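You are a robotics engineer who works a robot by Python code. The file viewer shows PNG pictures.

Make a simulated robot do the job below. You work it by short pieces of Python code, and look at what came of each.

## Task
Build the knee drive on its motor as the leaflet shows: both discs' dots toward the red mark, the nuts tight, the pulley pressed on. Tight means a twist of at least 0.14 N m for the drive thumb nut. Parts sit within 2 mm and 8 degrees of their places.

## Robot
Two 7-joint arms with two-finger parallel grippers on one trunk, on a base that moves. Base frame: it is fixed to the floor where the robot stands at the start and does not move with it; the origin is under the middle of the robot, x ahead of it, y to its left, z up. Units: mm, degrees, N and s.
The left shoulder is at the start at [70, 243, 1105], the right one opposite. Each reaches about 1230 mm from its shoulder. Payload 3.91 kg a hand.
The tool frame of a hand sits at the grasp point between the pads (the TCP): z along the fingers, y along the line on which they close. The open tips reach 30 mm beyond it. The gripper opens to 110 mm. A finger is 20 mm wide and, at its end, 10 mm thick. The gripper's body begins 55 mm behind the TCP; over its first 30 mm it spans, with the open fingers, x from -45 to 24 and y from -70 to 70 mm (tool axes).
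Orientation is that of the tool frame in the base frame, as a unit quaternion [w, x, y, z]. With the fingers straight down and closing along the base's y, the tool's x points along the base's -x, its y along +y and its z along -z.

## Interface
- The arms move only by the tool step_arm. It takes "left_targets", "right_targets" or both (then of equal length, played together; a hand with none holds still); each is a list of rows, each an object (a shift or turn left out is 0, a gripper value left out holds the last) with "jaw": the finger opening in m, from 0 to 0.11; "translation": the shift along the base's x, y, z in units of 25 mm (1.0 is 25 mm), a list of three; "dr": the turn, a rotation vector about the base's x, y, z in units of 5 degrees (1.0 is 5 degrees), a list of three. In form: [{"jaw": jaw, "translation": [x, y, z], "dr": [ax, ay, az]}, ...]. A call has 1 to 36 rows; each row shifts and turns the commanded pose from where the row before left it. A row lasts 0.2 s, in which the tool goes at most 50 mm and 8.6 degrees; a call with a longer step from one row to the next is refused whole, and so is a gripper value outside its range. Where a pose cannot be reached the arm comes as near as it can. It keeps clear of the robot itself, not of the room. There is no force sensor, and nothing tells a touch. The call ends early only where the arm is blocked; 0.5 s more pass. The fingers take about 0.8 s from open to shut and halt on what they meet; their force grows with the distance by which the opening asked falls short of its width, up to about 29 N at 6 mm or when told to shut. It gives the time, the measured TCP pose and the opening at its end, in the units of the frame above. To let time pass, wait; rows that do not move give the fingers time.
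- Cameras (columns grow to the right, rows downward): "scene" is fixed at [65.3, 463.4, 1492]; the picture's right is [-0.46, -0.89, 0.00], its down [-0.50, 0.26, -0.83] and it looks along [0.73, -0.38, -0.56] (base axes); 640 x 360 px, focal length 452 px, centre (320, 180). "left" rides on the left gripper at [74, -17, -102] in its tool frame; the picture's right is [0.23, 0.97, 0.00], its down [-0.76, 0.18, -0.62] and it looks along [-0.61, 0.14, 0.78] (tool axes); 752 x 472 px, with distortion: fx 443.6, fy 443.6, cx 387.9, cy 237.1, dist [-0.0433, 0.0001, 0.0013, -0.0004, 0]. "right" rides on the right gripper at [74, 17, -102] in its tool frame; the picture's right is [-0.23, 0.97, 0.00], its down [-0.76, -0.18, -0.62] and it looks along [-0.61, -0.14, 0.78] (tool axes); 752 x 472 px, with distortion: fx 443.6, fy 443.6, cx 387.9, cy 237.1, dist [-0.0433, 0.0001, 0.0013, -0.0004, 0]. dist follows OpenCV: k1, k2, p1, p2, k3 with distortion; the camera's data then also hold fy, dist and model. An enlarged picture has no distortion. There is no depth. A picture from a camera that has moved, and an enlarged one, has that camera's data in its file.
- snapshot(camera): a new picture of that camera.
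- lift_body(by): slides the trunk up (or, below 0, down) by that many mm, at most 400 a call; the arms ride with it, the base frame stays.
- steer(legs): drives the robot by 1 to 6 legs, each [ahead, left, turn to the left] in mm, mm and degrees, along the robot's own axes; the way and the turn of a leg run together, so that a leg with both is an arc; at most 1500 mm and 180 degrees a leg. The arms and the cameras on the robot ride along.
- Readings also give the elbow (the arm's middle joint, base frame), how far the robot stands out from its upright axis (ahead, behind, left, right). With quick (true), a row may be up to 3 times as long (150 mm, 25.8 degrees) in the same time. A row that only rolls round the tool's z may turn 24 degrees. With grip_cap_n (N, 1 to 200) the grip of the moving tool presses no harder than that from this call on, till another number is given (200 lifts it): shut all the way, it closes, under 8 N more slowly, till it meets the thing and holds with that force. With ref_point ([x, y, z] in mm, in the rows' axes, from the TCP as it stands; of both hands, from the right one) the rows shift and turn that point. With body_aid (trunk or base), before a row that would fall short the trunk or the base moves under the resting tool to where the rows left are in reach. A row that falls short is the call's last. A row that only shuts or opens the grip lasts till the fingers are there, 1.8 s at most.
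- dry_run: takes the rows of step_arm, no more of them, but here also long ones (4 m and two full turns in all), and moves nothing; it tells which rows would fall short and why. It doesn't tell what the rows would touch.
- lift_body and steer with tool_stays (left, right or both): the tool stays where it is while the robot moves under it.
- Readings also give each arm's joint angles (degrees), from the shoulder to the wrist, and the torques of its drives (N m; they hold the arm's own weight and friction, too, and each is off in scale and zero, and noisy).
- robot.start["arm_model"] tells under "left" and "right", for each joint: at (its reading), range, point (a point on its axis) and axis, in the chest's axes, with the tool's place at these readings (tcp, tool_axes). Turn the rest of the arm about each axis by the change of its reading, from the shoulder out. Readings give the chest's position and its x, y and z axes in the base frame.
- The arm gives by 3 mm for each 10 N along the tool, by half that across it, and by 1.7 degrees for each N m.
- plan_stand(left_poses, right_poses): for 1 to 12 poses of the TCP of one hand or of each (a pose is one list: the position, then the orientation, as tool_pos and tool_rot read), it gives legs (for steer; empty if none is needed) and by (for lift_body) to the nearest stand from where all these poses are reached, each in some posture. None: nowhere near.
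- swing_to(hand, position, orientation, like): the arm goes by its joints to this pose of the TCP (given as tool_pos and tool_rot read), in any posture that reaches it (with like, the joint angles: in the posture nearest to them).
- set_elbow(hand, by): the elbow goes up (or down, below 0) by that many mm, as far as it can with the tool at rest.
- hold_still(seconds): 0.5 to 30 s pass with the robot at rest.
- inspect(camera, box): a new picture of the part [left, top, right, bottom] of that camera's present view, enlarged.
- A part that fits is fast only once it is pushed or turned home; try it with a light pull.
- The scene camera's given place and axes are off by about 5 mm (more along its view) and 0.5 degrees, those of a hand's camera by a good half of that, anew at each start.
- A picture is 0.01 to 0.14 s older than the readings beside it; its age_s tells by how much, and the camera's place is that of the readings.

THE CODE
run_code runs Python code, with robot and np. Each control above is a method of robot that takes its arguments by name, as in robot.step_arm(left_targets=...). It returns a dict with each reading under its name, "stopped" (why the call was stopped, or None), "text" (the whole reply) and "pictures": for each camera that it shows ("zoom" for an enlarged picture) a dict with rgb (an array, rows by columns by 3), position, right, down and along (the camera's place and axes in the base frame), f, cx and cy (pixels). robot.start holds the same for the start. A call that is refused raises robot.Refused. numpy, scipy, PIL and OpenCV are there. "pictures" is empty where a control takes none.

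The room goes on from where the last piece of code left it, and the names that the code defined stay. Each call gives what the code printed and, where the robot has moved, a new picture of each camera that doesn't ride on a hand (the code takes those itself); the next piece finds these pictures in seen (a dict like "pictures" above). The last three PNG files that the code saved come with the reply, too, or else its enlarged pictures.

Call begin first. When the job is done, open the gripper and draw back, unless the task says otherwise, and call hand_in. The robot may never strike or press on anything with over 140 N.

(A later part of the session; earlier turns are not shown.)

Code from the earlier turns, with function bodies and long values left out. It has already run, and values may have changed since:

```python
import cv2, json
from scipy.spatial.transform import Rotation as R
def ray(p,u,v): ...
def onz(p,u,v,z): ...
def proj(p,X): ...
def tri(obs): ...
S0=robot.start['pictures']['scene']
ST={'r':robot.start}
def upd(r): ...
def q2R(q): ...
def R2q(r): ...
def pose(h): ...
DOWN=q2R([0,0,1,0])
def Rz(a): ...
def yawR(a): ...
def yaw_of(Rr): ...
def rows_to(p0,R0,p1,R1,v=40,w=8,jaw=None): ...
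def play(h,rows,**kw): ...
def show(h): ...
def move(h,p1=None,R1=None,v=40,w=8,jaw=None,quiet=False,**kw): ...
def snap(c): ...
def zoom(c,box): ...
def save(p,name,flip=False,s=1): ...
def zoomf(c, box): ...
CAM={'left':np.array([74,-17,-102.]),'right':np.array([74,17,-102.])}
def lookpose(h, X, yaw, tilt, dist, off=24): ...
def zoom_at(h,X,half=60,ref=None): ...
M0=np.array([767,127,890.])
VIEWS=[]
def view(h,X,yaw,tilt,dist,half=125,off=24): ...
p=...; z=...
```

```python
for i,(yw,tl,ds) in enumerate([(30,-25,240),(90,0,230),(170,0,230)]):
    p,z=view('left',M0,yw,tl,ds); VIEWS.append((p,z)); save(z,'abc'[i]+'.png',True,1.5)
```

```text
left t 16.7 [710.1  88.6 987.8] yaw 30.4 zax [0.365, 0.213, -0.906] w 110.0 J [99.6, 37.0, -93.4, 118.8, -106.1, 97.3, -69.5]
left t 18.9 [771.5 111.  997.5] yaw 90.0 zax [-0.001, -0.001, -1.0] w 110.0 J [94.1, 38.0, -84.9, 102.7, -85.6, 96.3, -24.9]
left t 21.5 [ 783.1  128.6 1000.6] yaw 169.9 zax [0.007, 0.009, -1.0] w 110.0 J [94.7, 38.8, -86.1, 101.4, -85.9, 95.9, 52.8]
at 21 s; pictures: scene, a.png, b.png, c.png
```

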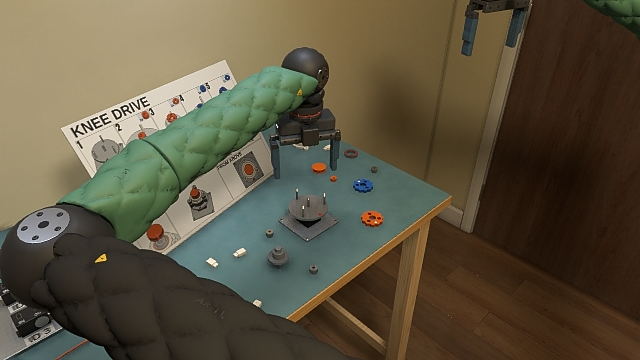

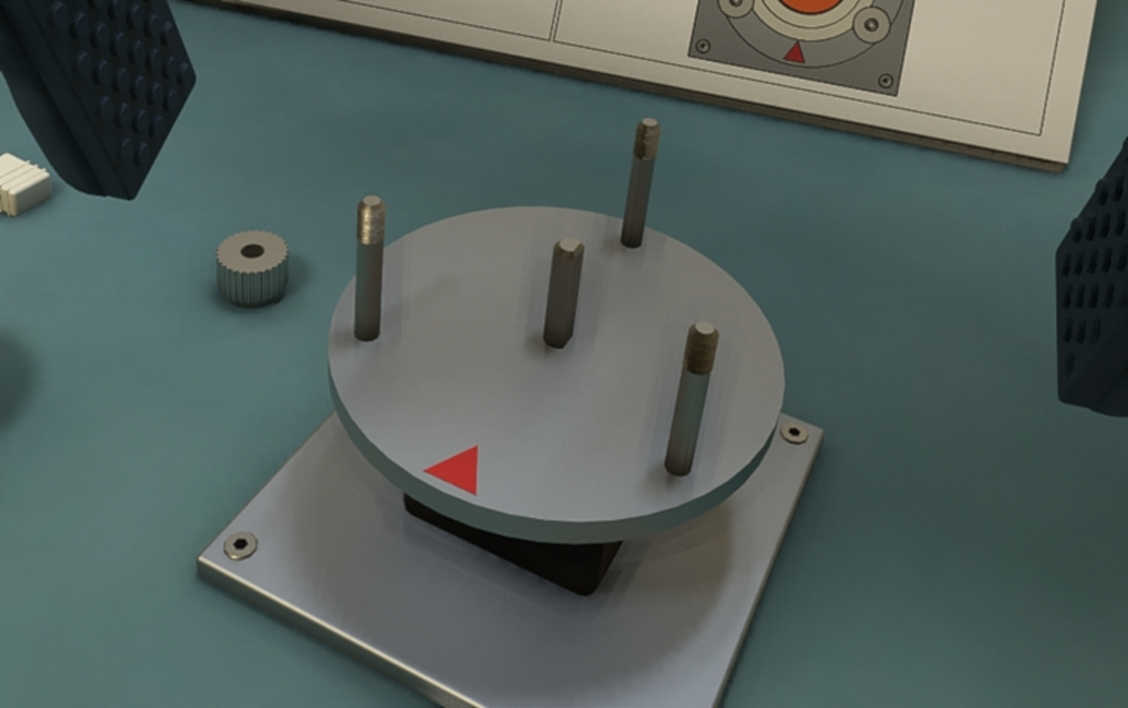

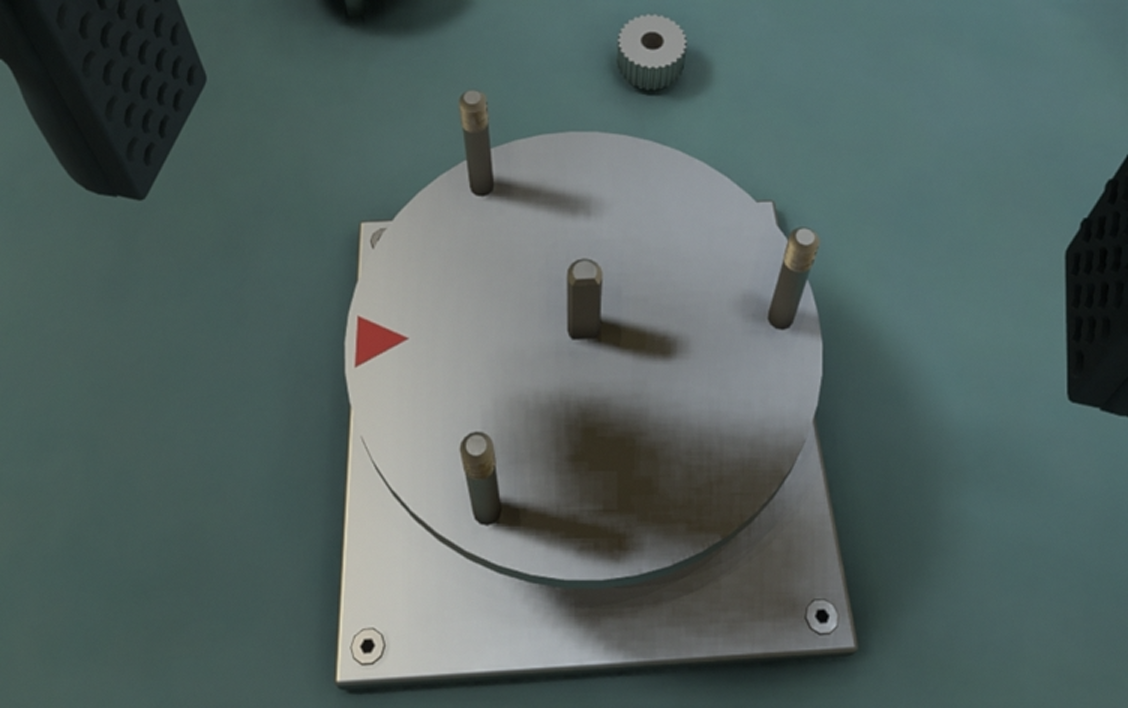

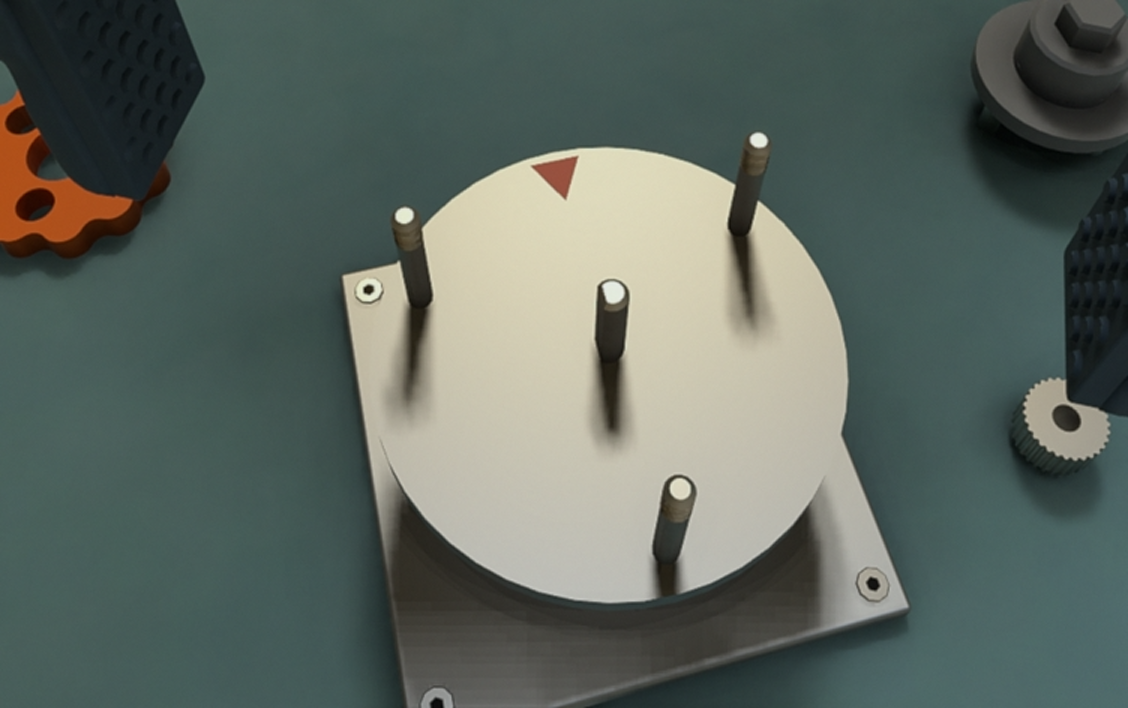

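```python
move('left',[700,200,1060],yawR(85))
move('left',[620,420,1080],yawR(0))
move('right',[700,-50,1080],yawR(0))
for i,(yw,tl,ds) in enumerate([(0,0,230),(0,22,230),(45,0,230)]):
    p,z=view('right',M0,yw,tl,ds); VIEWS.append((p,z)); save(z,'abc'[i]+'.png',True,1.5)
```

```text
left t 24.1 [ 700.3  200.9 1058.7] yaw 84.8 zax [-0.004, 0.007, -1.0] w 110.0 J [95.4, 48.9, -79.6, 112.7, -81.4, 102.2, -30.2]
left t 27.5 [ 621.4  417.9 1078.1] yaw 0.1 zax [-0.006, -0.0, -1.0] w 110.0 J [91.9, 72.5, -72.2, 118.9, -79.9, 106.6, -131.9]
right t 30.0 [ 698.4  -50.2 1084.6] yaw -0.0 zax [0.0, 0.0, -1.0] w 109.9 J [103.2, 34.7, -86.5, 108.3, -76.6, 96.8, -105.2]
right t 31.7 [751.2 131.7 997.5] yaw -0.0 zax [0.0, 0.0, -1.0] w 109.9 J [97.9, 15.4, -90.4, 92.9, -82.7, 91.1, -102.5]
right t 32.8 [790.6 131.6 994. ] yaw 0.1 zax [-0.379, 0.002, -0.925] w 109.9 J [93.7, 11.0, -87.5, 75.8, -67.0, 102.4, -112.2]
right t 34.6 [752.9 118.4 999.2] yaw 44.9 zax [0.007, -0.001, -1.0] w 109.9 J [95.0, 16.9, -87.2, 94.0, -85.7, 93.5, -147.5]
at 35 s; pictures: scene, a.png, b.png, c.png
```

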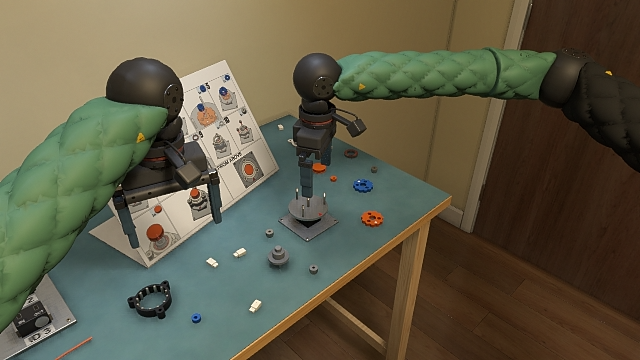

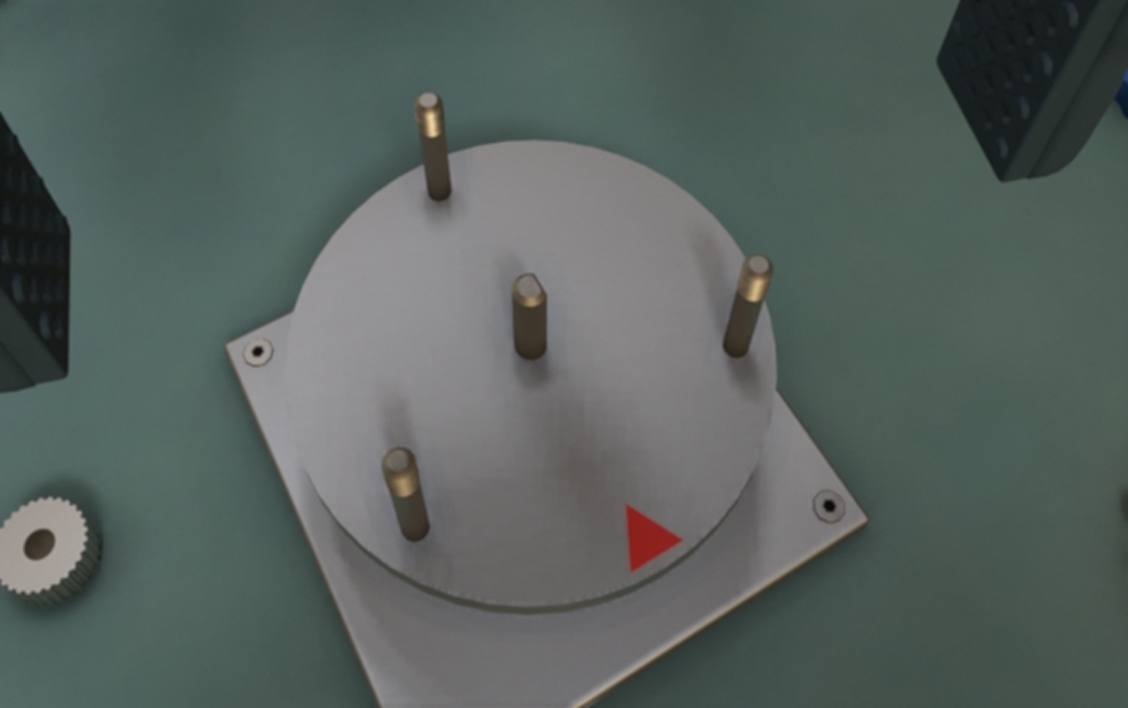

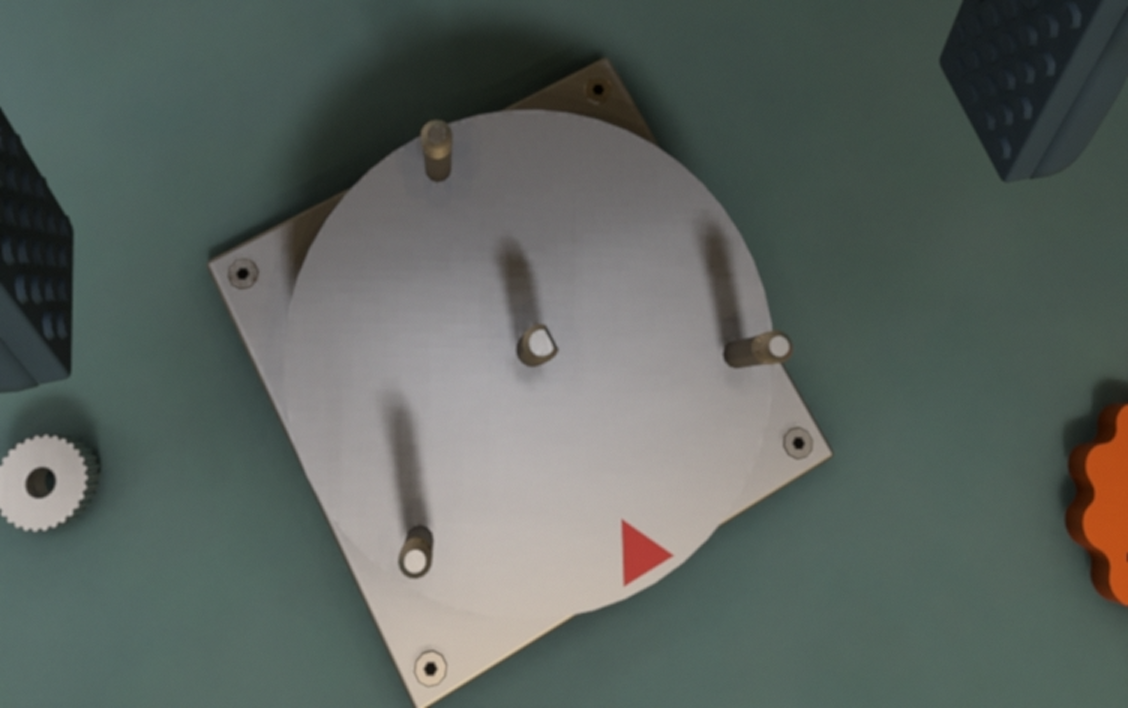

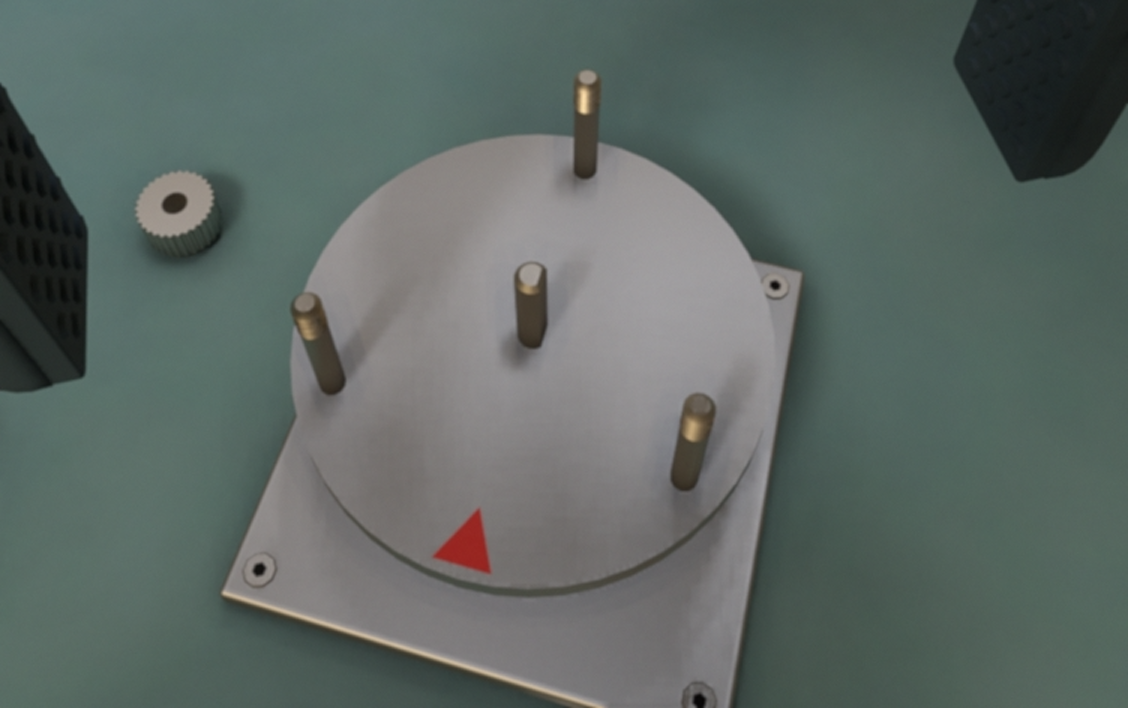

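```python
for i,(yw,tl,ds) in enumerate([(0,-25,240),(-90,0,230),(-170,0,230)]):
    p,z=view('right',M0,yw,tl,ds); VIEWS.append((p,z)); save(z,'abc'[i]+'.png',True,1.5)
```

```text
right t 36.3 [699.1 133.  986.6] yaw -0.1 zax [0.422, 0.003, -0.907] w 109.9 J [96.6, 17.9, -90.9, 110.5, -109.2, 89.6, -87.2]
right t 39.8 [770.4 143.2 998.9] yaw -90.2 zax [-0.003, -0.006, -1.0] w 109.9 J [90.0, 13.3, -80.7, 89.4, -90.5, 99.1, -13.9]
right t 42.4 [783.5 126.2 996.3] yaw -169.8 zax [0.003, -0.008, -1.0] w 109.9 J [89.8, 14.4, -80.6, 88.8, -91.1, 99.2, 63.9]
at 42 s; pictures: scene, a.png, b.png, c.png
```

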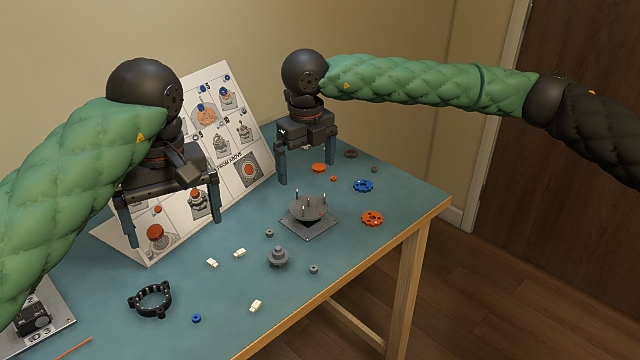

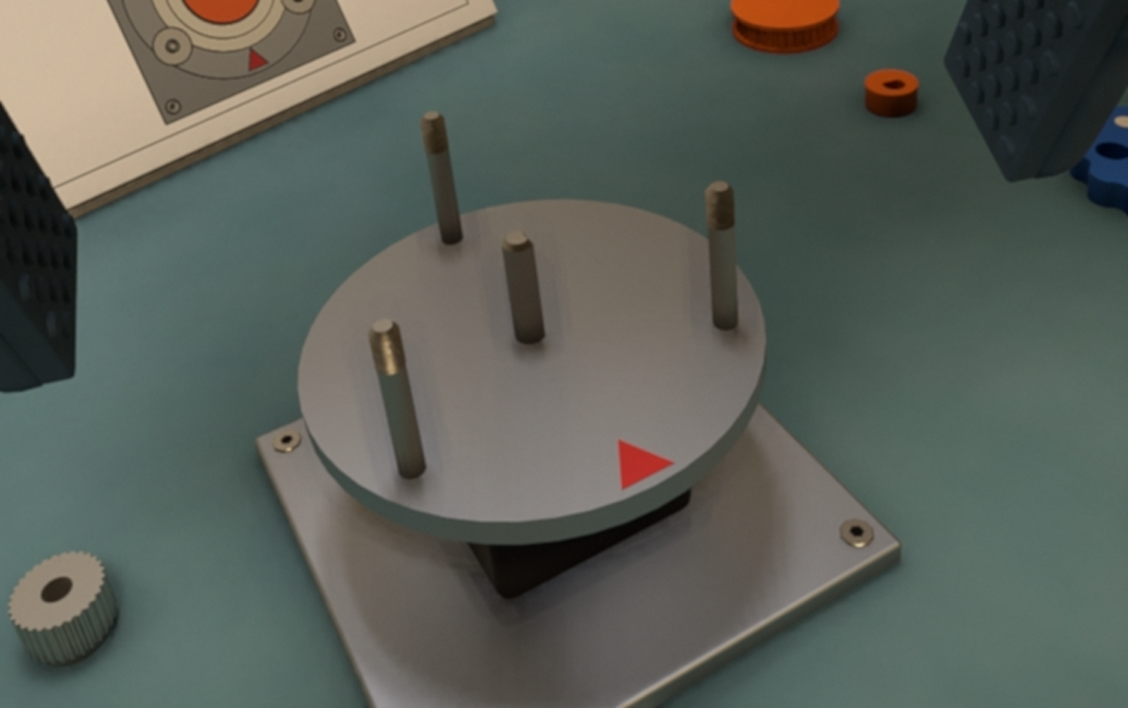

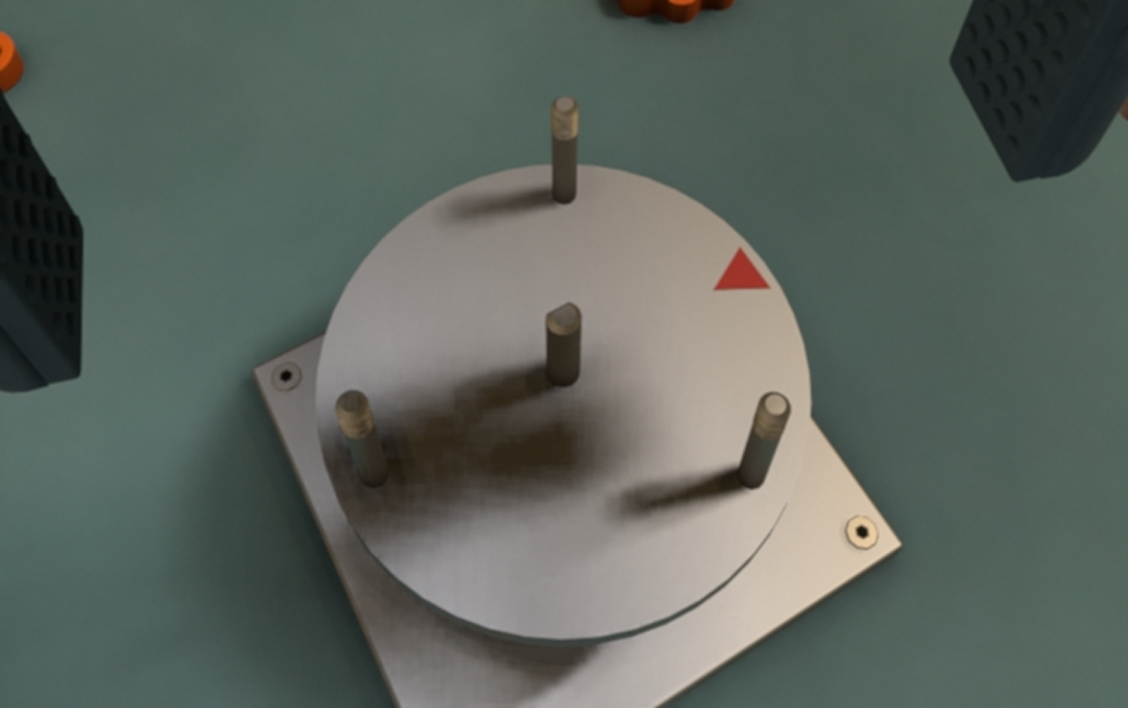

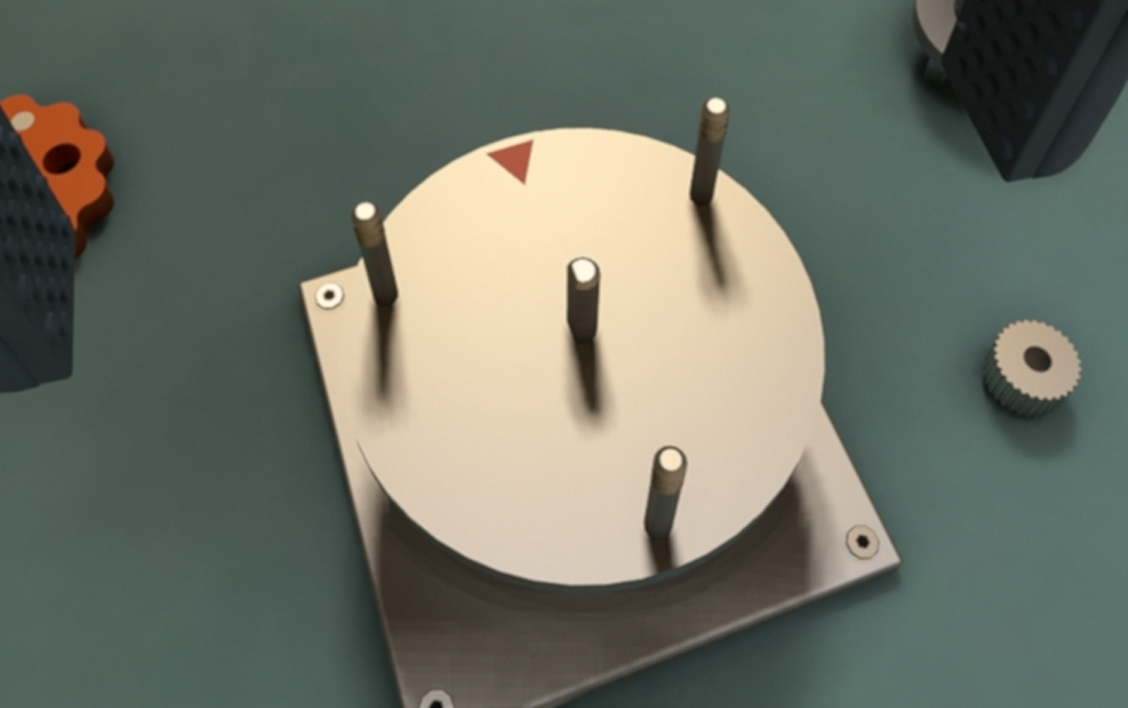

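```python
from scipy.optimize import least_squares
LAB=[
dict(A=(543,90),B=(349,390),C=(762,369),T0=(562,534),T1=(534,597),T2=(596,593),SL=(334,671),SR=(794,644)),
dict(A=(517,124),B=(337,487),C=(746,454),T0=(563,547),T1=(538,608),T2=(596,604),SL=(374,597),SR=(795,566),FL=(364,183),FR=(745,148)),
dict(A=(400,152),B=(506,503),C=(764,214),T0=(699,475),T1=(727,536),T2=(762,490),FL=(262,456),SR=(848,419)),
dict(A=(649,122),B=(371,200),C=(704,328),T0=(478,445),T1=(424,470),T2=(476,494),SL=(240,544),FR=(794,432)),
dict(A=(805,237),B=(473,97),C=(477,444),T0=(408,338),T1=(358,316),T2=(355,367),SR=(367,646),FR=(822,616)),
dict(A=(680,488),B=(758,140),C=(404,215),T0=(566,200),T1=(578,156),T2=(531,166),SR=(369,290),FL=(872,583),FR=(437,703)),
dict(A=(428,100),B=(398,459),C=(758,264),T0=(626,504),T1=(631,572),T2=(683,540),FL=(258,351),SR=(829,506)),
dict(A=(436,133),B=(414,561),C=(778,346),T0=(622,519),T1=(624,586),T2=(674,555),FL=(243,273),SR=(798,442),SL=(430,668),FR=(598,89)),
dict(A=(588,77),B=(305,302),C=(699,405),T0=(480,508),T1=(433,557),T2=(491,574),SL=(259,569),SR=(699,700),FR=(775,285)),
dict(A=(432,116),B=(384,326),C=(719,186),T0=(618,439),T1=(623,490),T2=(674,463),FL=(287,439),SR=(856,531)),
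dict(A=(351,402),B=(775,404),C=(565,104),T0=(713,290),T1=(771,288),T2=(740,247),FR=(286,375),SL=(862,531)),
dict(A=(670,459),B=(716,105),C=(365,211),T0=(525,185),T1=(533,140),T2=(487,154),SR=(329,295),FL=(862,541),FR=(437,706)),
]
def unf(U,V,s=1.5): return 751-((U+.5)/s-.5), 471-((V+.5)/s-.5)
def camR(p):
    M=np.stack([p['right'],p['down'],p['along']],1); return R.from_matrix(M)
# nominal camera in tool frame from data
for h in ['left','right']:
    o=[];rs=[]
    for p,z in VIEWS:
        if p['hand']==h:
            P,Rr=p['tool']; o.append(Rr.inv().apply(p['position']-P)); rs.append((Rr.inv()*camR(p)).as_rotvec())
    print(h,np.mean(o,0),np.std(o,0),np.degrees(np.mean(rs,0)),np.degrees(np.std(rs,0)))
    CAM[h]=np.mean(o,0); CAM[h+'R']=R.from_rotvec(rs).mean()
names=['A','B','C','T0','T1','T2','SL','SR','FL','FR']
X0={}
for n in names:
    X0[n],e=tri([(z,*unf(*L[n])) for (p,z),L in zip(VIEWS,LAB) if n in L]); print(n,X0[n],e)
def pin(z,Rc,c,X):
    q=Rc.inv().apply(np.atleast_2d(X)-c); return np.stack([z['f']*q[:,0]/q[:,2]+z['cx'],z['f']*q[:,1]/q[:,2]+z['cy']],1)
def res(x,sp=0.3,sr=0.05):
    X=x[:30].reshape(10,3); he=x[30:42].reshape(2,6); dv=x[42:].reshape(-1,6); out=[]
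    for i,((p,z),L) in enumerate(zip(VIEWS,LAB)):
        h=p['hand'];k=0 if h=='left' else 1
        P,Rr=p['tool']; P=P+dv[i,:3]; Rr=R.from_rotvec(np.radians(dv[i,3:]))*Rr
        c=P+Rr.apply(CAM[h]+he[k,:3]); Rc=Rr*CAM[h+'R']*R.from_rotvec(np.radians(he[k,3:]))
        idx=[names.index(n) for n in L]
        out.append(((pin(z,Rc,c,X[idx])-np.array([unf(*L[n]) for n in L]))/0.5).ravel())
    out+= [dv[:,:3].ravel()/sp,dv[:,3:].ravel()/sr,he[:,:3].ravel()/3,he[:,3:].ravel()/0.4]
    return np.concatenate(out)
x0=np.concatenate([np.array([X0[n] for n in names]).ravel(),np.zeros(12+6*12)])
s=least_squares(res,x0); x=s.x
npx=sum(len(L) for L in LAB)*2
print('rms px',np.sqrt(np.mean(s.fun[:npx]**2))*.5, np.abs(s.fun[:npx]).max()*.5)
FE={n:x[:30].reshape(10,3)[i] for i,n in enumerate(names)}
for n in names: print(n,FE[n])
print(x[30:42].reshape(2,6)); print(x[42:].reshape(-1,6))
```

```text
left [  73.6   -17.04 -102.55] [0.89 0.76 0.56] [-32.53 -25.87  73.76] [0.11 0.09 0.07]
right [  73.4    16.9  -103.07] [0.51 0.95 0.85] [-27.4  -34.48  98.7 ] [0.15 0.09 0.07]
A [801.65 141.48 925.95] [2.88, 2.17, 3.48, 2.25, 2.13, 4.05, 2.04, 2.34, 2.41, 1.43, 1.21, 3.02]
B [741.23 155.88 925.91] [2.91, 2.23, 3.33, 2.07, 2.79, 3.18, 1.92, 1.97, 2.64, 1.28, 1.01, 3.3]
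C [758.99  96.33 925.91] [2.71, 1.9, 3.27, 2.12, 2.67, 3.78, 1.7, 1.63, 2.22, 1.11, 1.2, 3.23]
T0 [737.   122.23 895.94] [2.68, 2.02, 3.08, 2.03, 2.58, 3.54, 1.6, 1.5, 2.19, 1.27, 1.03, 3.15]
T1 [726.69 124.22 895.88] [2.68, 1.94, 3.1, 1.94, 2.77, 3.38, 1.6, 1.53, 2.25, 1.08, 0.97, 3.21]
T2 [729.5 114.9 895.9] [2.68, 2.0, 3.08, 1.91, 2.69, 3.49, 1.54, 1.44, 2.22, 1.17, 1.03, 3.15]
SL [715.17 159.2  856.69] [2.22, 1.44, 1.21, 2.17, 3.32, 0.81]
SR [739.    79.52 857.92] [2.59, 2.02, 2.95, 2.5, 3.39, 1.31, 1.41, 1.64, 0.82, 3.39]
FL [794.68 183.77 859.33] [3.08, 3.37, 2.83, 1.85, 2.29, 1.15, 2.39]
FR [819.45 103.43 858.22] [2.18, 2.48, 1.66, 4.09, 1.84, 1.86, 1.43, 3.2]
rms px 0.3627671451787608 1.1737895619920096
A [800.13 142.01 924.33]
B [739.76 156.18 924.36]
C [757.7   96.84 924.26]
T0 [735.71 122.57 894.53]
T1 [725.42 124.53 894.49]
T2 [728.25 115.25 894.5 ]
SL [713.75 159.62 856.54]
SR [737.96  79.64 856.33]
FL [793.7  183.67 856.87]
FR [817.85 103.82 856.68]
[[ 0.88  3.18  0.55 -0.1  -0.07 -0.15]
 [ 1.61 -0.7   3.97 -0.14 -0.04 -0.21]]
[[-0.08 -0.48  0.19 -0.06  0.03  0.06]
 [-0.32  0.51  0.14  0.04  0.06  0.03]
 [ 0.1   0.33 -0.3  -0.   -0.    0.03]
 [ 0.6   0.09  0.71  0.02 -0.05 -0.01]
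 [ 0.27  0.45  0.32  0.04 -0.07  0.08]
 [ 0.64 -0.31 -0.62 -0.1   0.01 -0.19]
 [-0.5   0.97 -0.65 -0.    0.02  0.  ]
 [ 0.62  0.24 -0.46  0.04 -0.05 -0.07]
 [-0.34 -0.39 -0.55  0.02 -0.   -0.02]
 [-0.34 -0.69  0.23 -0.01  0.01 -0.01]
 [-0.72 -0.52 -0.1   0.02  0.04  0.03]
 [ 0.09 -0.2   1.1   0.02 -0.01  0.05]]
at 42 s; pictures: none, as the robot has not moved
```

```python
def res2(x,sp=0.3,sr=0.05):
    X=x[:30].reshape(10,3); he=x[30:42].reshape(2,6); dv=x[42:].reshape(-1,6); out=[]
    for i,((p,z),L) in enumerate(zip(VIEWS,LAB)):
        h=p['hand'];k=0 if h=='left' else 1
        Rr=camR(z)*CAM[h+'R'].inv(); P=z['position']-Rr.apply(CAM[h])
        P=P+dv[i,:3]; Rr=R.from_rotvec(np.radians(dv[i,3:]))*Rr
        c=P+Rr.apply(CAM[h]+he[k,:3]); Rc=Rr*CAM[h+'R']*R.from_rotvec(np.radians(he[k,3:]))
        idx=[names.index(n) for n in L]
        out.append(((pin(z,Rc,c,X[idx])-np.array([unf(*L[n]) for n in L]))/0.5).ravel())
    out+= [dv[:,:3].ravel()/sp,dv[:,3:].ravel()/sr,he[:,:3].ravel()/3,he[:,3:].ravel()/0.4]
    return np.concatenate(out)
s=least_squares(res2,x0); x=s.x
print('rms px',np.sqrt(np.mean(s.fun[:npx]**2))*.5, np.abs(s.fun[:npx]).max()*.5)
FE={n:x[:30].reshape(10,3)[i] for i,n in enumerate(names)}
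for n in names: print(n,FE[n])
print(x[30:42].reshape(2,6)); print(x[42:].reshape(-1,6))
for p,z in VIEWS: print(p['position']-z['position'],end=' ')
print()
show('right')
for i in range(3):
    r=upd(robot.hold_still(seconds=0.5)); show('right'); show('left'); print(r['right_tool_rot']); p=snap('right'); P,Rr=pose('right'); print(p['position'],Rr.inv().apply(p['position']-P), np.degrees((Rr.inv()*camR(p)).as_rotvec()))
print(robot.snapshot(camera='left').keys())
```

```text
rms px 0.3242191492859632 1.205668942670286
A [800.91 142.12 924.32]
B [740.39 156.38 924.42]
C [758.31  96.9  924.25]
T0 [736.28 122.73 894.51]
T1 [725.98 124.7  894.48]
T2 [728.8  115.39 894.48]
SL [714.33 159.93 856.51]
SR [738.5   79.7  856.28]
FL [794.5  183.9  856.77]
FR [818.63 103.84 856.38]
[[ 0.84  3.16  0.11 -0.11 -0.11 -0.09]
 [ 1.53 -0.47  3.57 -0.14 -0.07 -0.17]]
[[ 0.08  0.24 -0.01 -0.01  0.01  0.03]
 [-0.6  -0.27 -0.24 -0.01  0.06  0.05]
 [ 0.16 -0.16 -0.03 -0.02 -0.01  0.02]
 [ 0.28 -0.33  0.17 -0.   -0.02  0.03]
 [-0.21  0.08  0.43  0.03 -0.03  0.05]
 [ 0.01 -0.28 -0.06 -0.06  0.02 -0.18]
 [-0.24  0.19 -0.05 -0.   -0.01  0.01]
 [ 0.44 -0.13 -0.71  0.03 -0.01 -0.04]
 [-0.23  0.21 -0.25  0.01 -0.03  0.  ]
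 [-0.13  0.15  0.56  0.02  0.01 -0.02]
 [-0.2  -0.14  0.23 -0.    0.02  0.03]
 [ 0.63  0.44 -0.05  0.03 -0.03  0.02]]
[0. 0. 0.] [0. 0. 0.] [0. 0. 0.] [0. 0. 0.] [0. 0. 0.] [0. 0. 0.] [0. 0. 0.] [0. 0. 0.] [0. 0. 0.] [0. 0. 0.] [0. 0. 0.] [0. 0. 0.] 
right t 42.4 [783.5 126.2 996.3] yaw -169.8 zax [0.003, -0.008, -1.0] w 109.9 J [89.8, 14.4, -80.6, 88.8, -91.1, 99.2, 63.9]
right t 42.9 [783.1 126.4 996.7] yaw -169.7 zax [0.005, -0.008, -1.0] w 109.9 J [89.8, 14.4, -80.6, 88.8, -91.1, 99.3, 63.8]
left t 42.9 [ 621.2  418.5 1077.5] yaw 0.1 zax [-0.006, -0.0, -1.0] w 110.0 J [91.7, 72.4, -72.3, 119.4, -80.1, 106.4, -131.5]
[0.004, 0.996, 0.09, 0.002]
[ 858.8  123.  1101.6] [  74.21   17.79 -104.51] [-27.44 -34.66  98.62]
right t 43.4 [783.1 126.4 996.7] yaw -169.7 zax [0.005, -0.008, -1.0] w 109.9 J [89.8, 14.4, -80.6, 88.8, -91.1, 99.3, 63.8]
left t 43.4 [ 621.2  418.4 1077.5] yaw 0.1 zax [-0.006, -0.0, -1.0] w 110.0 J [91.7, 72.4, -72.3, 119.4, -80.1, 106.4, -131.5]
[0.004, 0.996, 0.09, 0.002]
[ 858.8  123.  1101.6] [  74.21   17.79 -104.51] [-27.44 -34.65  98.61]
right t 43.9 [783.1 126.4 996.7] yaw -169.7 zax [0.005, -0.008, -1.0] w 109.9 J [89.8, 14.4, -80.6, 88.8, -91.1, 99.3, 63.8]
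left t 43.9 [ 621.2  418.5 1077.5] yaw 0.1 zax [-0.006, -0.0, -1.0] w 110.0 J [91.7, 72.4, -72.3, 119.4, -80.1, 106.4, -131.5]
[0.004, 0.996, 0.09, 0.002]
[ 858.8  123.  1101.5] [  74.21   17.79 -104.41] [-27.44 -34.65  98.61]
dict_keys(['stopped', 'text', 'taken', 'pictures'])
at 44 s; pictures: scene
```

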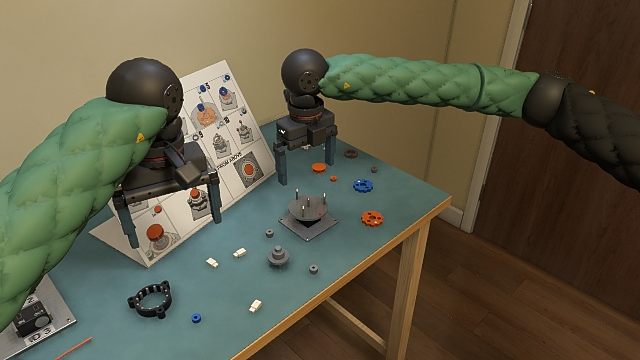

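```python
HE={'left':x[30:36].copy(),'right':x[36:42].copy()}
CT={h:(CAM[h]+HE[h][:3], CAM[h+'R']*R.from_rotvec(np.radians(HE[h][3:]))) for h in ['left','right']}  # true camera in tool frame
DV=x[42:].reshape(-1,6).copy()
def setcam(q,c,Rc):
    M=Rc.as_matrix(); q['position']=np.array(c); q['right'],q['down'],q['along']=M[:,0],M[:,1],M[:,2]
def cor(p,h,dv=None):
    q=dict(p); q['hand']=h
    if h=='scene': return q
    Rr=camR(p)*CAM[h+'R'].inv(); P=p['position']-Rr.apply(CAM[h])
    if dv is not None: P=P+dv[:3]; Rr=R.from_rotvec(np.radians(dv[3:]))*Rr
    setcam(q,P+Rr.apply(CT[h][0]),Rr*CT[h][1]); return q
def toolof(q):
    h=q['hand']; Rr=camR(q)*CT[h][1].inv(); return q['position']-Rr.apply(CT[h][0]),Rr
CV=[cor(z,p['hand'],DV[i]) for i,(p,z) in enumerate(VIEWS)]
def snap(c): return cor(robot.snapshot(camera=c)['pictures'][c],c)
def zoom(c,box): return cor(robot.inspect(camera=c,box=[int(round(b)) for b in box])['pictures']['zoom'],c)
def zoom_at(h,X,half=60,ref=None):
    p=ref if ref is not None else snap(h)
    u,v=proj(p,X)[0]
    W,H=(640,360) if h=='scene' else (752,472)
    hw=half*W/H
    u=min(max(u,hw),W-hw); v=min(max(v,half),H-half)
    return zoom(h,[u-hw,v-half,u+hw,v+half])
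def ortho(z,C,size=60,n=700,ang=0,grid=5):
    # top view of plane z=C[2]; picture up = direction ang (deg from +x), picture left = +90 from it
    s=size/n; ii,jj=np.mgrid[0:n,0:n]
    a=(n/2-.5-ii)*s; b=(n/2-.5-jj)*s; ca,sa=np.cos(np.radians(ang)),np.sin(np.radians(ang))
    X=np.stack([C[0]+a*ca-b*sa,C[1]+a*sa+b*ca,np.full(a.shape,float(C[2]))],-1).reshape(-1,3)
    uv=proj(z,X).reshape(n,n,2).astype(np.float32)
    im=cv2.remap(np.asarray(z['rgb']).astype(np.uint8),uv[...,0],uv[...,1],cv2.INTER_CUBIC)
    if grid:
        for g in np.arange(-(size//2//grid)*grid,size/2,grid):
            k=int(round(n/2-.5-g/s))
            for (p1,p2) in [((k,0),(k,8)),((0,k),(8,k))]: cv2.line(im,p1,p2,(255,255,0),1)
            cv2.putText(im,'%g'%g,(k-8,20),0,0.35,(255,255,0),1); cv2.putText(im,'%g'%g,(10,k+4),0,0.35,(255,255,0),1)
        cv2.drawMarker(im,(n//2,n//2),(0,255,0),cv2.MARKER_CROSS,10,1)
    return im
MC=np.mean([FE[n] for n in 'ABC'],0); ZF=np.mean([FE[n][2] for n in ['T0','T1','T2']]); 
angs=[(np.degrees(np.arctan2(*(FE[n]-MC)[1::-1]))-k*120+180)%360-180 for k,n in enumerate('ABC')]
MA=np.mean(angs); print(MC,ZF,angs,[np.linalg.norm(FE[n]-MC) for n in 'ABC'])
def mot(a,b,zz=0): return np.array([MC[0],MC[1],ZF])+Rz(MA).apply([a,b,zz])
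save(np.hstack([ortho(CV[1],mot(0,0,24),14,560,MA,1),ortho(CV[4],mot(0,0,24),14,560,MA,1)]),'a.png')
print(tri([(CV[0],*unf(551,295)),(CV[1],*unf(536,351)),(CV[3],*unf(568,245)),(CV[4],*unf(585,270)),(CV[5],*unf(613,291)),(CV[9],*unf(515,238))]))
ZT=851
for n,(u,v) in dict(ocam=(334,178),odisc=(372,218),bdisc=(363,186),pulley=(319,168),bear=(351,153),cover=(302,142),n1=(269,233),n2=(313,269),n3=(374,170),out=(277,258),ring=(150,299),bcam=(196,318)).items(): print(n,onz(S0,u,v,ZT+7))
```

```text
[766.54 131.8  924.33] 894.4908004393652 [np.float64(16.715382498056925), np.float64(16.7678085951824), np.float64(16.739489335420785)] [np.float64(35.89029568367969), np.float64(35.888881009752176), np.float64(35.86117175063717)]
(array([766.44, 132.06, 916.25]), [0.12, 0.09, 0.21, 0.05, 0.12, 0.21])
ocam [886.61  -1.37 858.  ]
odisc [708.34   0.51 858.  ]
bdisc [823.23 -47.46 858.  ]
pulley [945.29  10.76 858.  ]
bear [ 972.62 -101.8   858.  ]
cover [1089.47   -9.1   858.  ]
n1 [766.41 222.63 858.  ]
n2 [628.83 186.92 858.  ]
n3 [ 871.58 -110.81  858.  ]
out [688.77 236.97 858.  ]
ring [697.02 480.58 858.  ]
bcam [617.34 417.98 858.  ]
at 44 s; pictures: a.png
```

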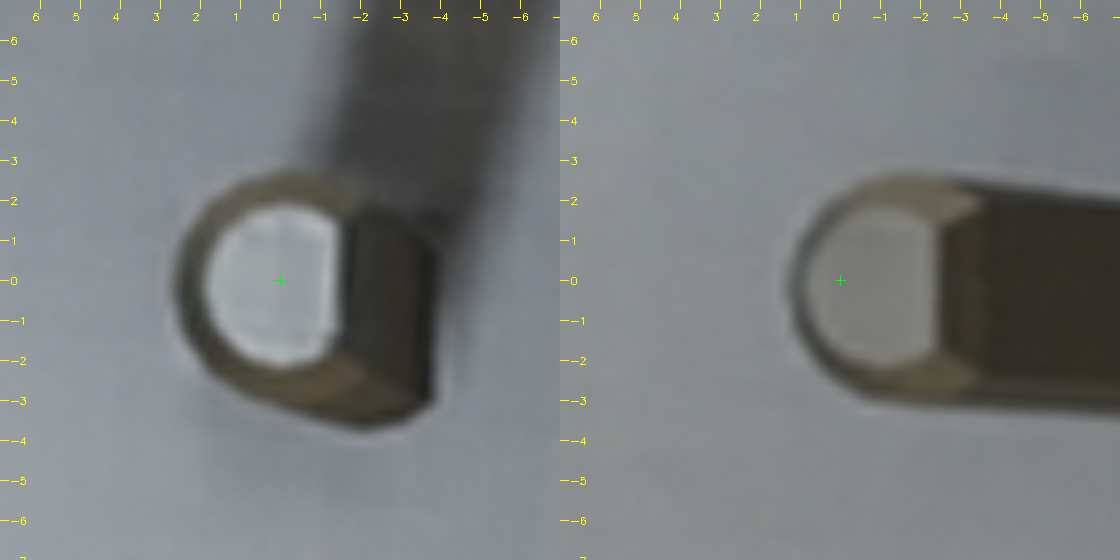

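```python
def view(h,X,yaw,tilt,dist,half=40,off=24,quiet=False):
    P,Rr=lookpose(h,X,yaw,tilt,dist,off)
    move(h,P,Rr,quiet=quiet)
    p=snap(h)
    z=zoom_at(h,X,half,p)
    return p,z
move('right',[800,40,1010],yawR(-85))
OC=np.array([884.5,3,859.])
p1,z1=view('right',OC,0,24,200,45); save(z1,'a.png',True)
p2,z2=view('right',OC,0,-15,200,45); save(z2,'b.png',True)
save(p1,'c.png',True)
```

```text
right t 46.7 [ 798.7   39.3 1012.2] yaw -85.1 zax [-0.006, -0.0, -1.0] w 109.9 J [90.2, 22.1, -79.7, 91.9, -89.6, 100.2, -25.2]
right t 49.7 [912.9   1.7 933. ] yaw -0.0 zax [-0.411, 0.002, -0.912] w 109.9 J [89.2, 13.5, -88.5, 59.1, -73.7, 106.8, -131.7]
right t 51.2 [857.9   5.5 933.9] yaw -0.1 zax [0.258, -0.0, -0.966] w 109.9 J [92.9, 25.7, -92.6, 93.2, -101.8, 82.5, -111.4]
at 51 s; pictures: scene, a.png, b.png, c.png
```

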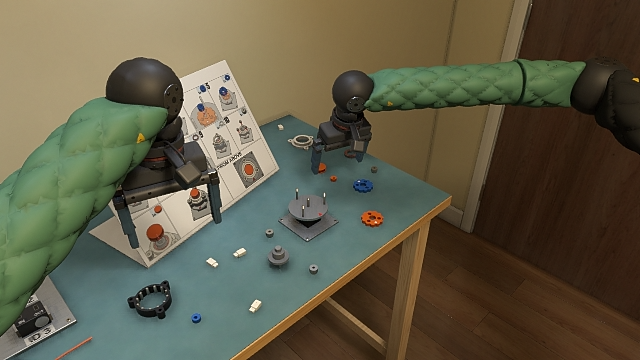

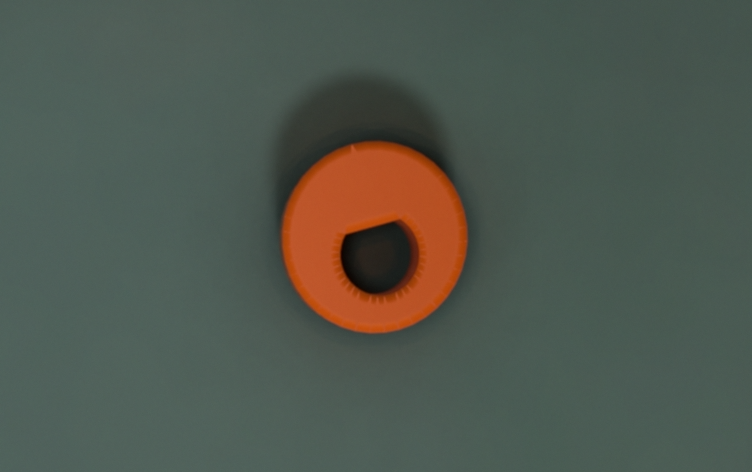

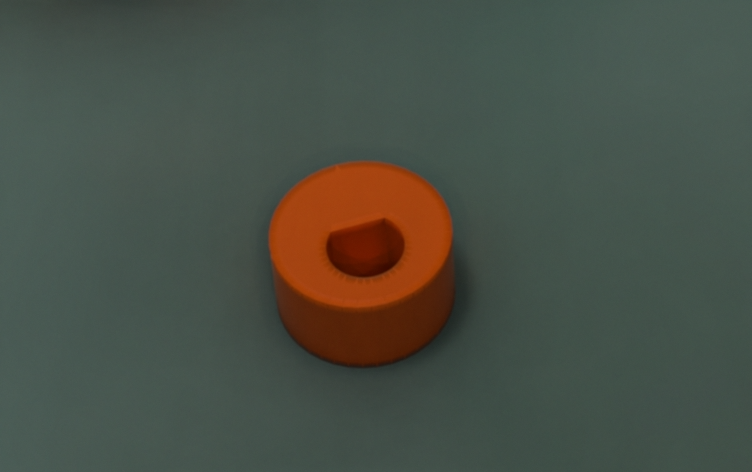

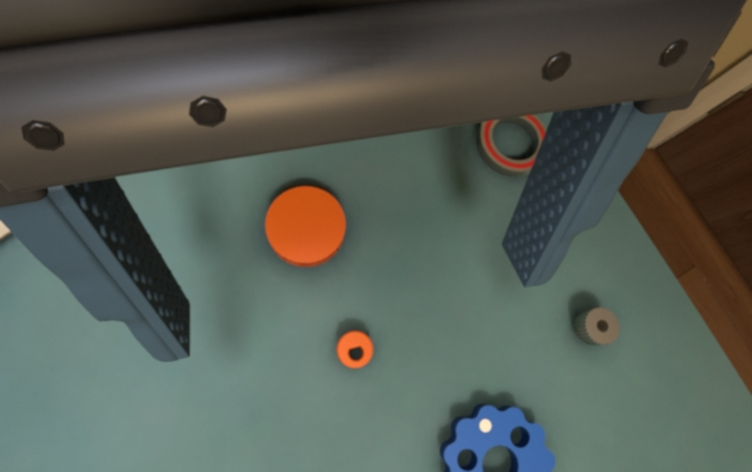

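```python
def u1(U,V): return unf(U,V,1)
print(tri([(z1,*u1(399,220)),(z2,*u1(385,218))]),tri([(z1,*u1(344,235)),(z2,*u1(331,233))]))
Xc,_=tri([(z1,*u1(399,220)),(z2,*u1(385,218))])
OCz=(z1,z2)
C=np.array([884.5,3,Xc[2]])
save(np.hstack([ortho(z1,C,24,560,0,2),ortho(z2,C,24,560,0,2)]),'a.png')
BD=np.array([822,-44,859.]);OD=np.array([708,3,859.])
pb1,zb1=view('right',BD,0,24,200,70)
pb2,zb2=view('right',BD,0,-15,200,70)
po2,zo2=view('right',OD,0,-15,200,70)
po1,zo1=view('right',OD,0,24,200,70)
f=lambda z:np.asarray(z['rgb'])[::-1,::-1]
save(np.hstack([f(zb1),f(zb2)]),'b.png');save(np.hstack([f(zo1),f(zo2)]),'c.png')
```

```text
(array([885.3 ,   1.43, 859.8 ]), [0.6, 0.6]) (array([885.05,   6.08, 859.69]), [0.59, 0.59])
right t 52.7 [848.  -42.8 934.8] yaw 0.0 zax [-0.407, -0.002, -0.913] w 109.9 J [90.3, 22.9, -89.7, 75.5, -70.7, 104.2, -125.0]
right t 54.1 [797.1 -42.2 933.1] yaw -0.1 zax [0.262, -0.004, -0.965] w 109.9 J [93.7, 32.8, -92.9, 104.3, -102.0, 83.6, -107.5]
right t 55.4 [682.    6.2 935.4] yaw 0.4 zax [0.258, 0.009, -0.966] w 109.9 J [94.6, 31.4, -92.7, 117.3, -102.0, 86.3, -93.8]
right t 56.8 [734.3   4.5 933.5] yaw 0.2 zax [-0.411, -0.004, -0.912] w 109.9 J [91.0, 25.7, -89.8, 92.8, -67.0, 99.6, -111.0]
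at 57 s; pictures: scene, a.png, b.png, c.png
```

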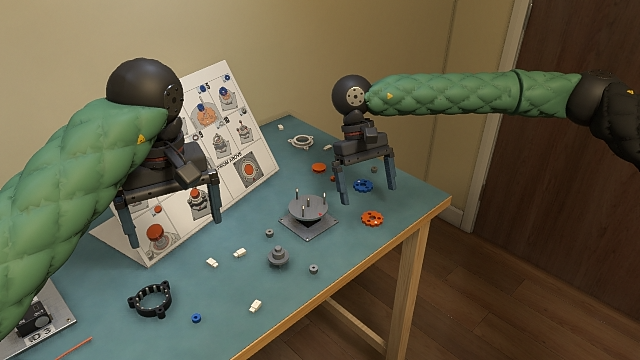

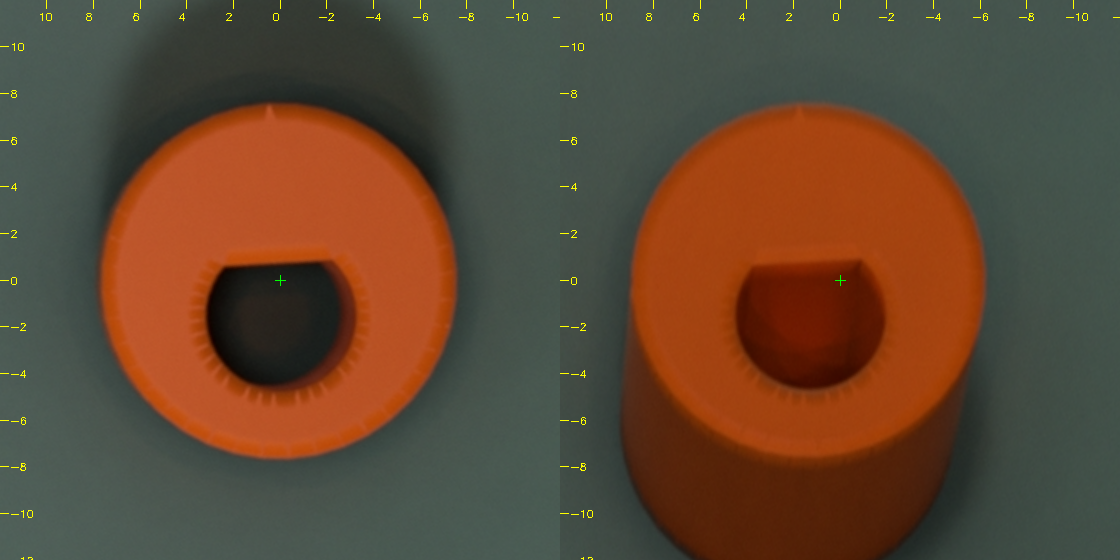

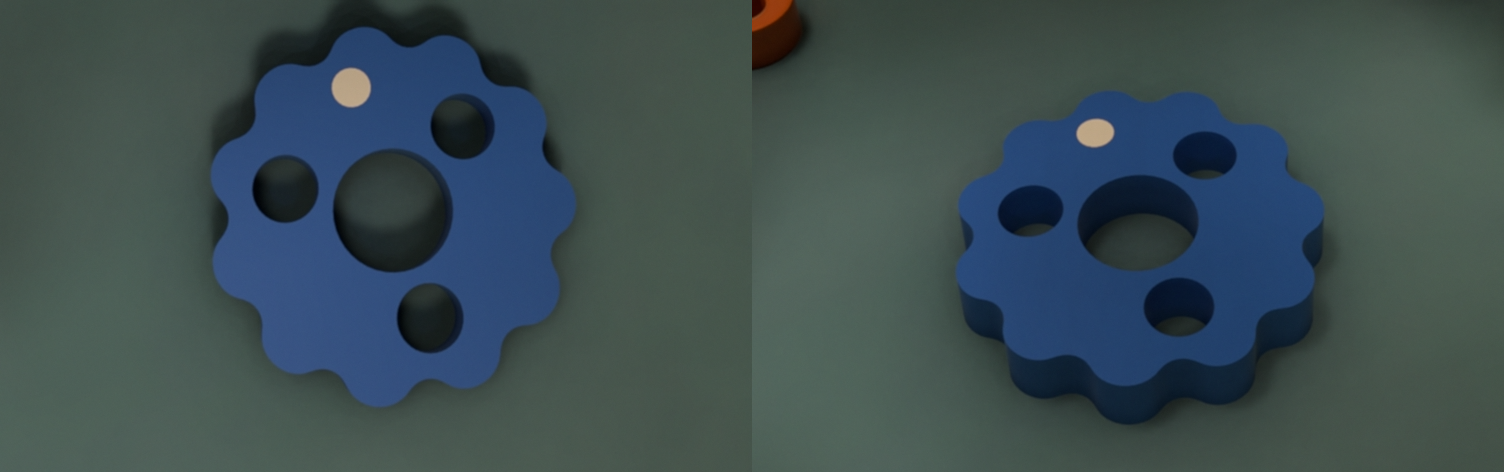

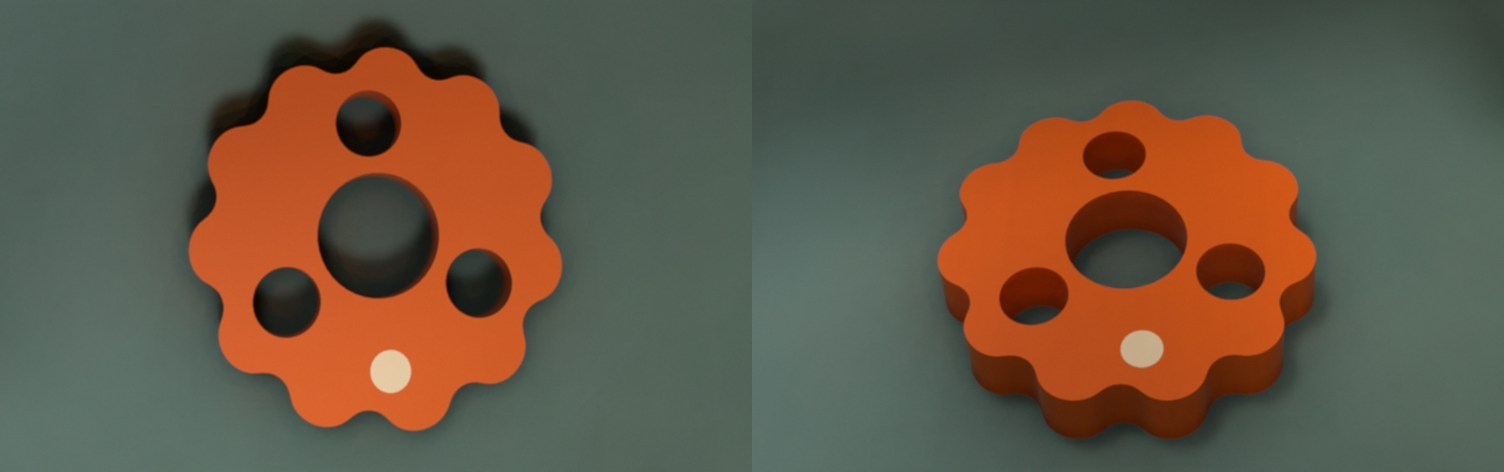

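```python
move('right',[740,-40,1020],yawR(0))
for P in [[1089,-9,880],[1089,-9,960],[972,-102,880]]:
    p0,R0=pose('right')
    print(robot.dry_run(right_targets=rows_to(p0,R0,P,yawR(0)))['text'])
print(robot.plan_stand(right_poses=[[1089,-9,880]+R2q(yawR(0)),[1089,-9,960]+R2q(yawR(0)),[766,131,930]+R2q(yawR(0))])['text'])
print(ST['r']['text'])
```

```text
right t 58.1 [ 738.1  -40.5 1021. ] yaw -0.0 zax [0.01, 0.0, -1.0] w 109.9 J [99.1, 32.8, -88.7, 104.3, -81.9, 93.9, -108.1]
right hand would fall short: row 10 (row 10: the arm is stretched; short by 6.0 mm and 0.0 degrees; no clear posture reaches the last pose from here; it does with the base 100.0 mm ahead and 0.0 to the left; it does with the tool turned by [21.0, -21.0, 0.0] degrees about the base axes; with body_aid the robot looks for a place from which the rows are in reach)
right hand would fall short: row 9 (row 9: the arm is stretched; short by 7.0 mm and 0.0 degrees; no clear posture reaches the last pose from here; it does with the base 100.0 mm ahead and 0.0 to the left; it does with the tool turned by [21.0, -21.0, 0.0] degrees about the base axes; with body_aid the robot looks for a place from which the rows are in reach)
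every row is in reach
legs: [[225.0, 0.0, 0.0]]
by: 0.0
time: 58.1
left_tool_pos: [620.7, 419.2, 1079.3]
left_tool_rot: [-0.002, -0.001, 1.0, 0.0]
left_width: 110.0
left_joint angles: [89.6, 71.9, -68.8, 118.8, -79.9, 108.1, -131.5]
left_joint torques: [25.98, -0.26, 14.99, 1.17, 0.5, -0.26, 0.15]
left_elbow: [268.9, 745.7, 1111.1]
right_tool_pos: [738.1, -40.5, 1021.0]
right_tool_rot: [0.005, 0.0, 1.0, 0.0]
right_width: 109.9
right_joint angles: [99.1, 32.8, -88.7, 104.3, -81.9, 93.9, -108.1]
right_joint torques: [49.38, 0.35, 21.12, -6.46, 0.08, 0.36, -0.3]
right_elbow: [539.4, -504.1, 1175.5]
right joints allow a turn about the tool's z of: [280.0, -60.0]
trunk travel left (down, up): [-546.0, 394.0]
robot x, y, heading: [-4.0, -3.3, 0.4]
stands out: [792.0, 270.0, 838.0, 577.0]
chest position: [10.0, 2.3, 1098.8]
chest axes: [[1.0, 0.0002, -0.0084], [-0.0002, 1.0, -0.0024], [0.0084, 0.0024, 1.0]]
at 58 s; pictures: scene
```

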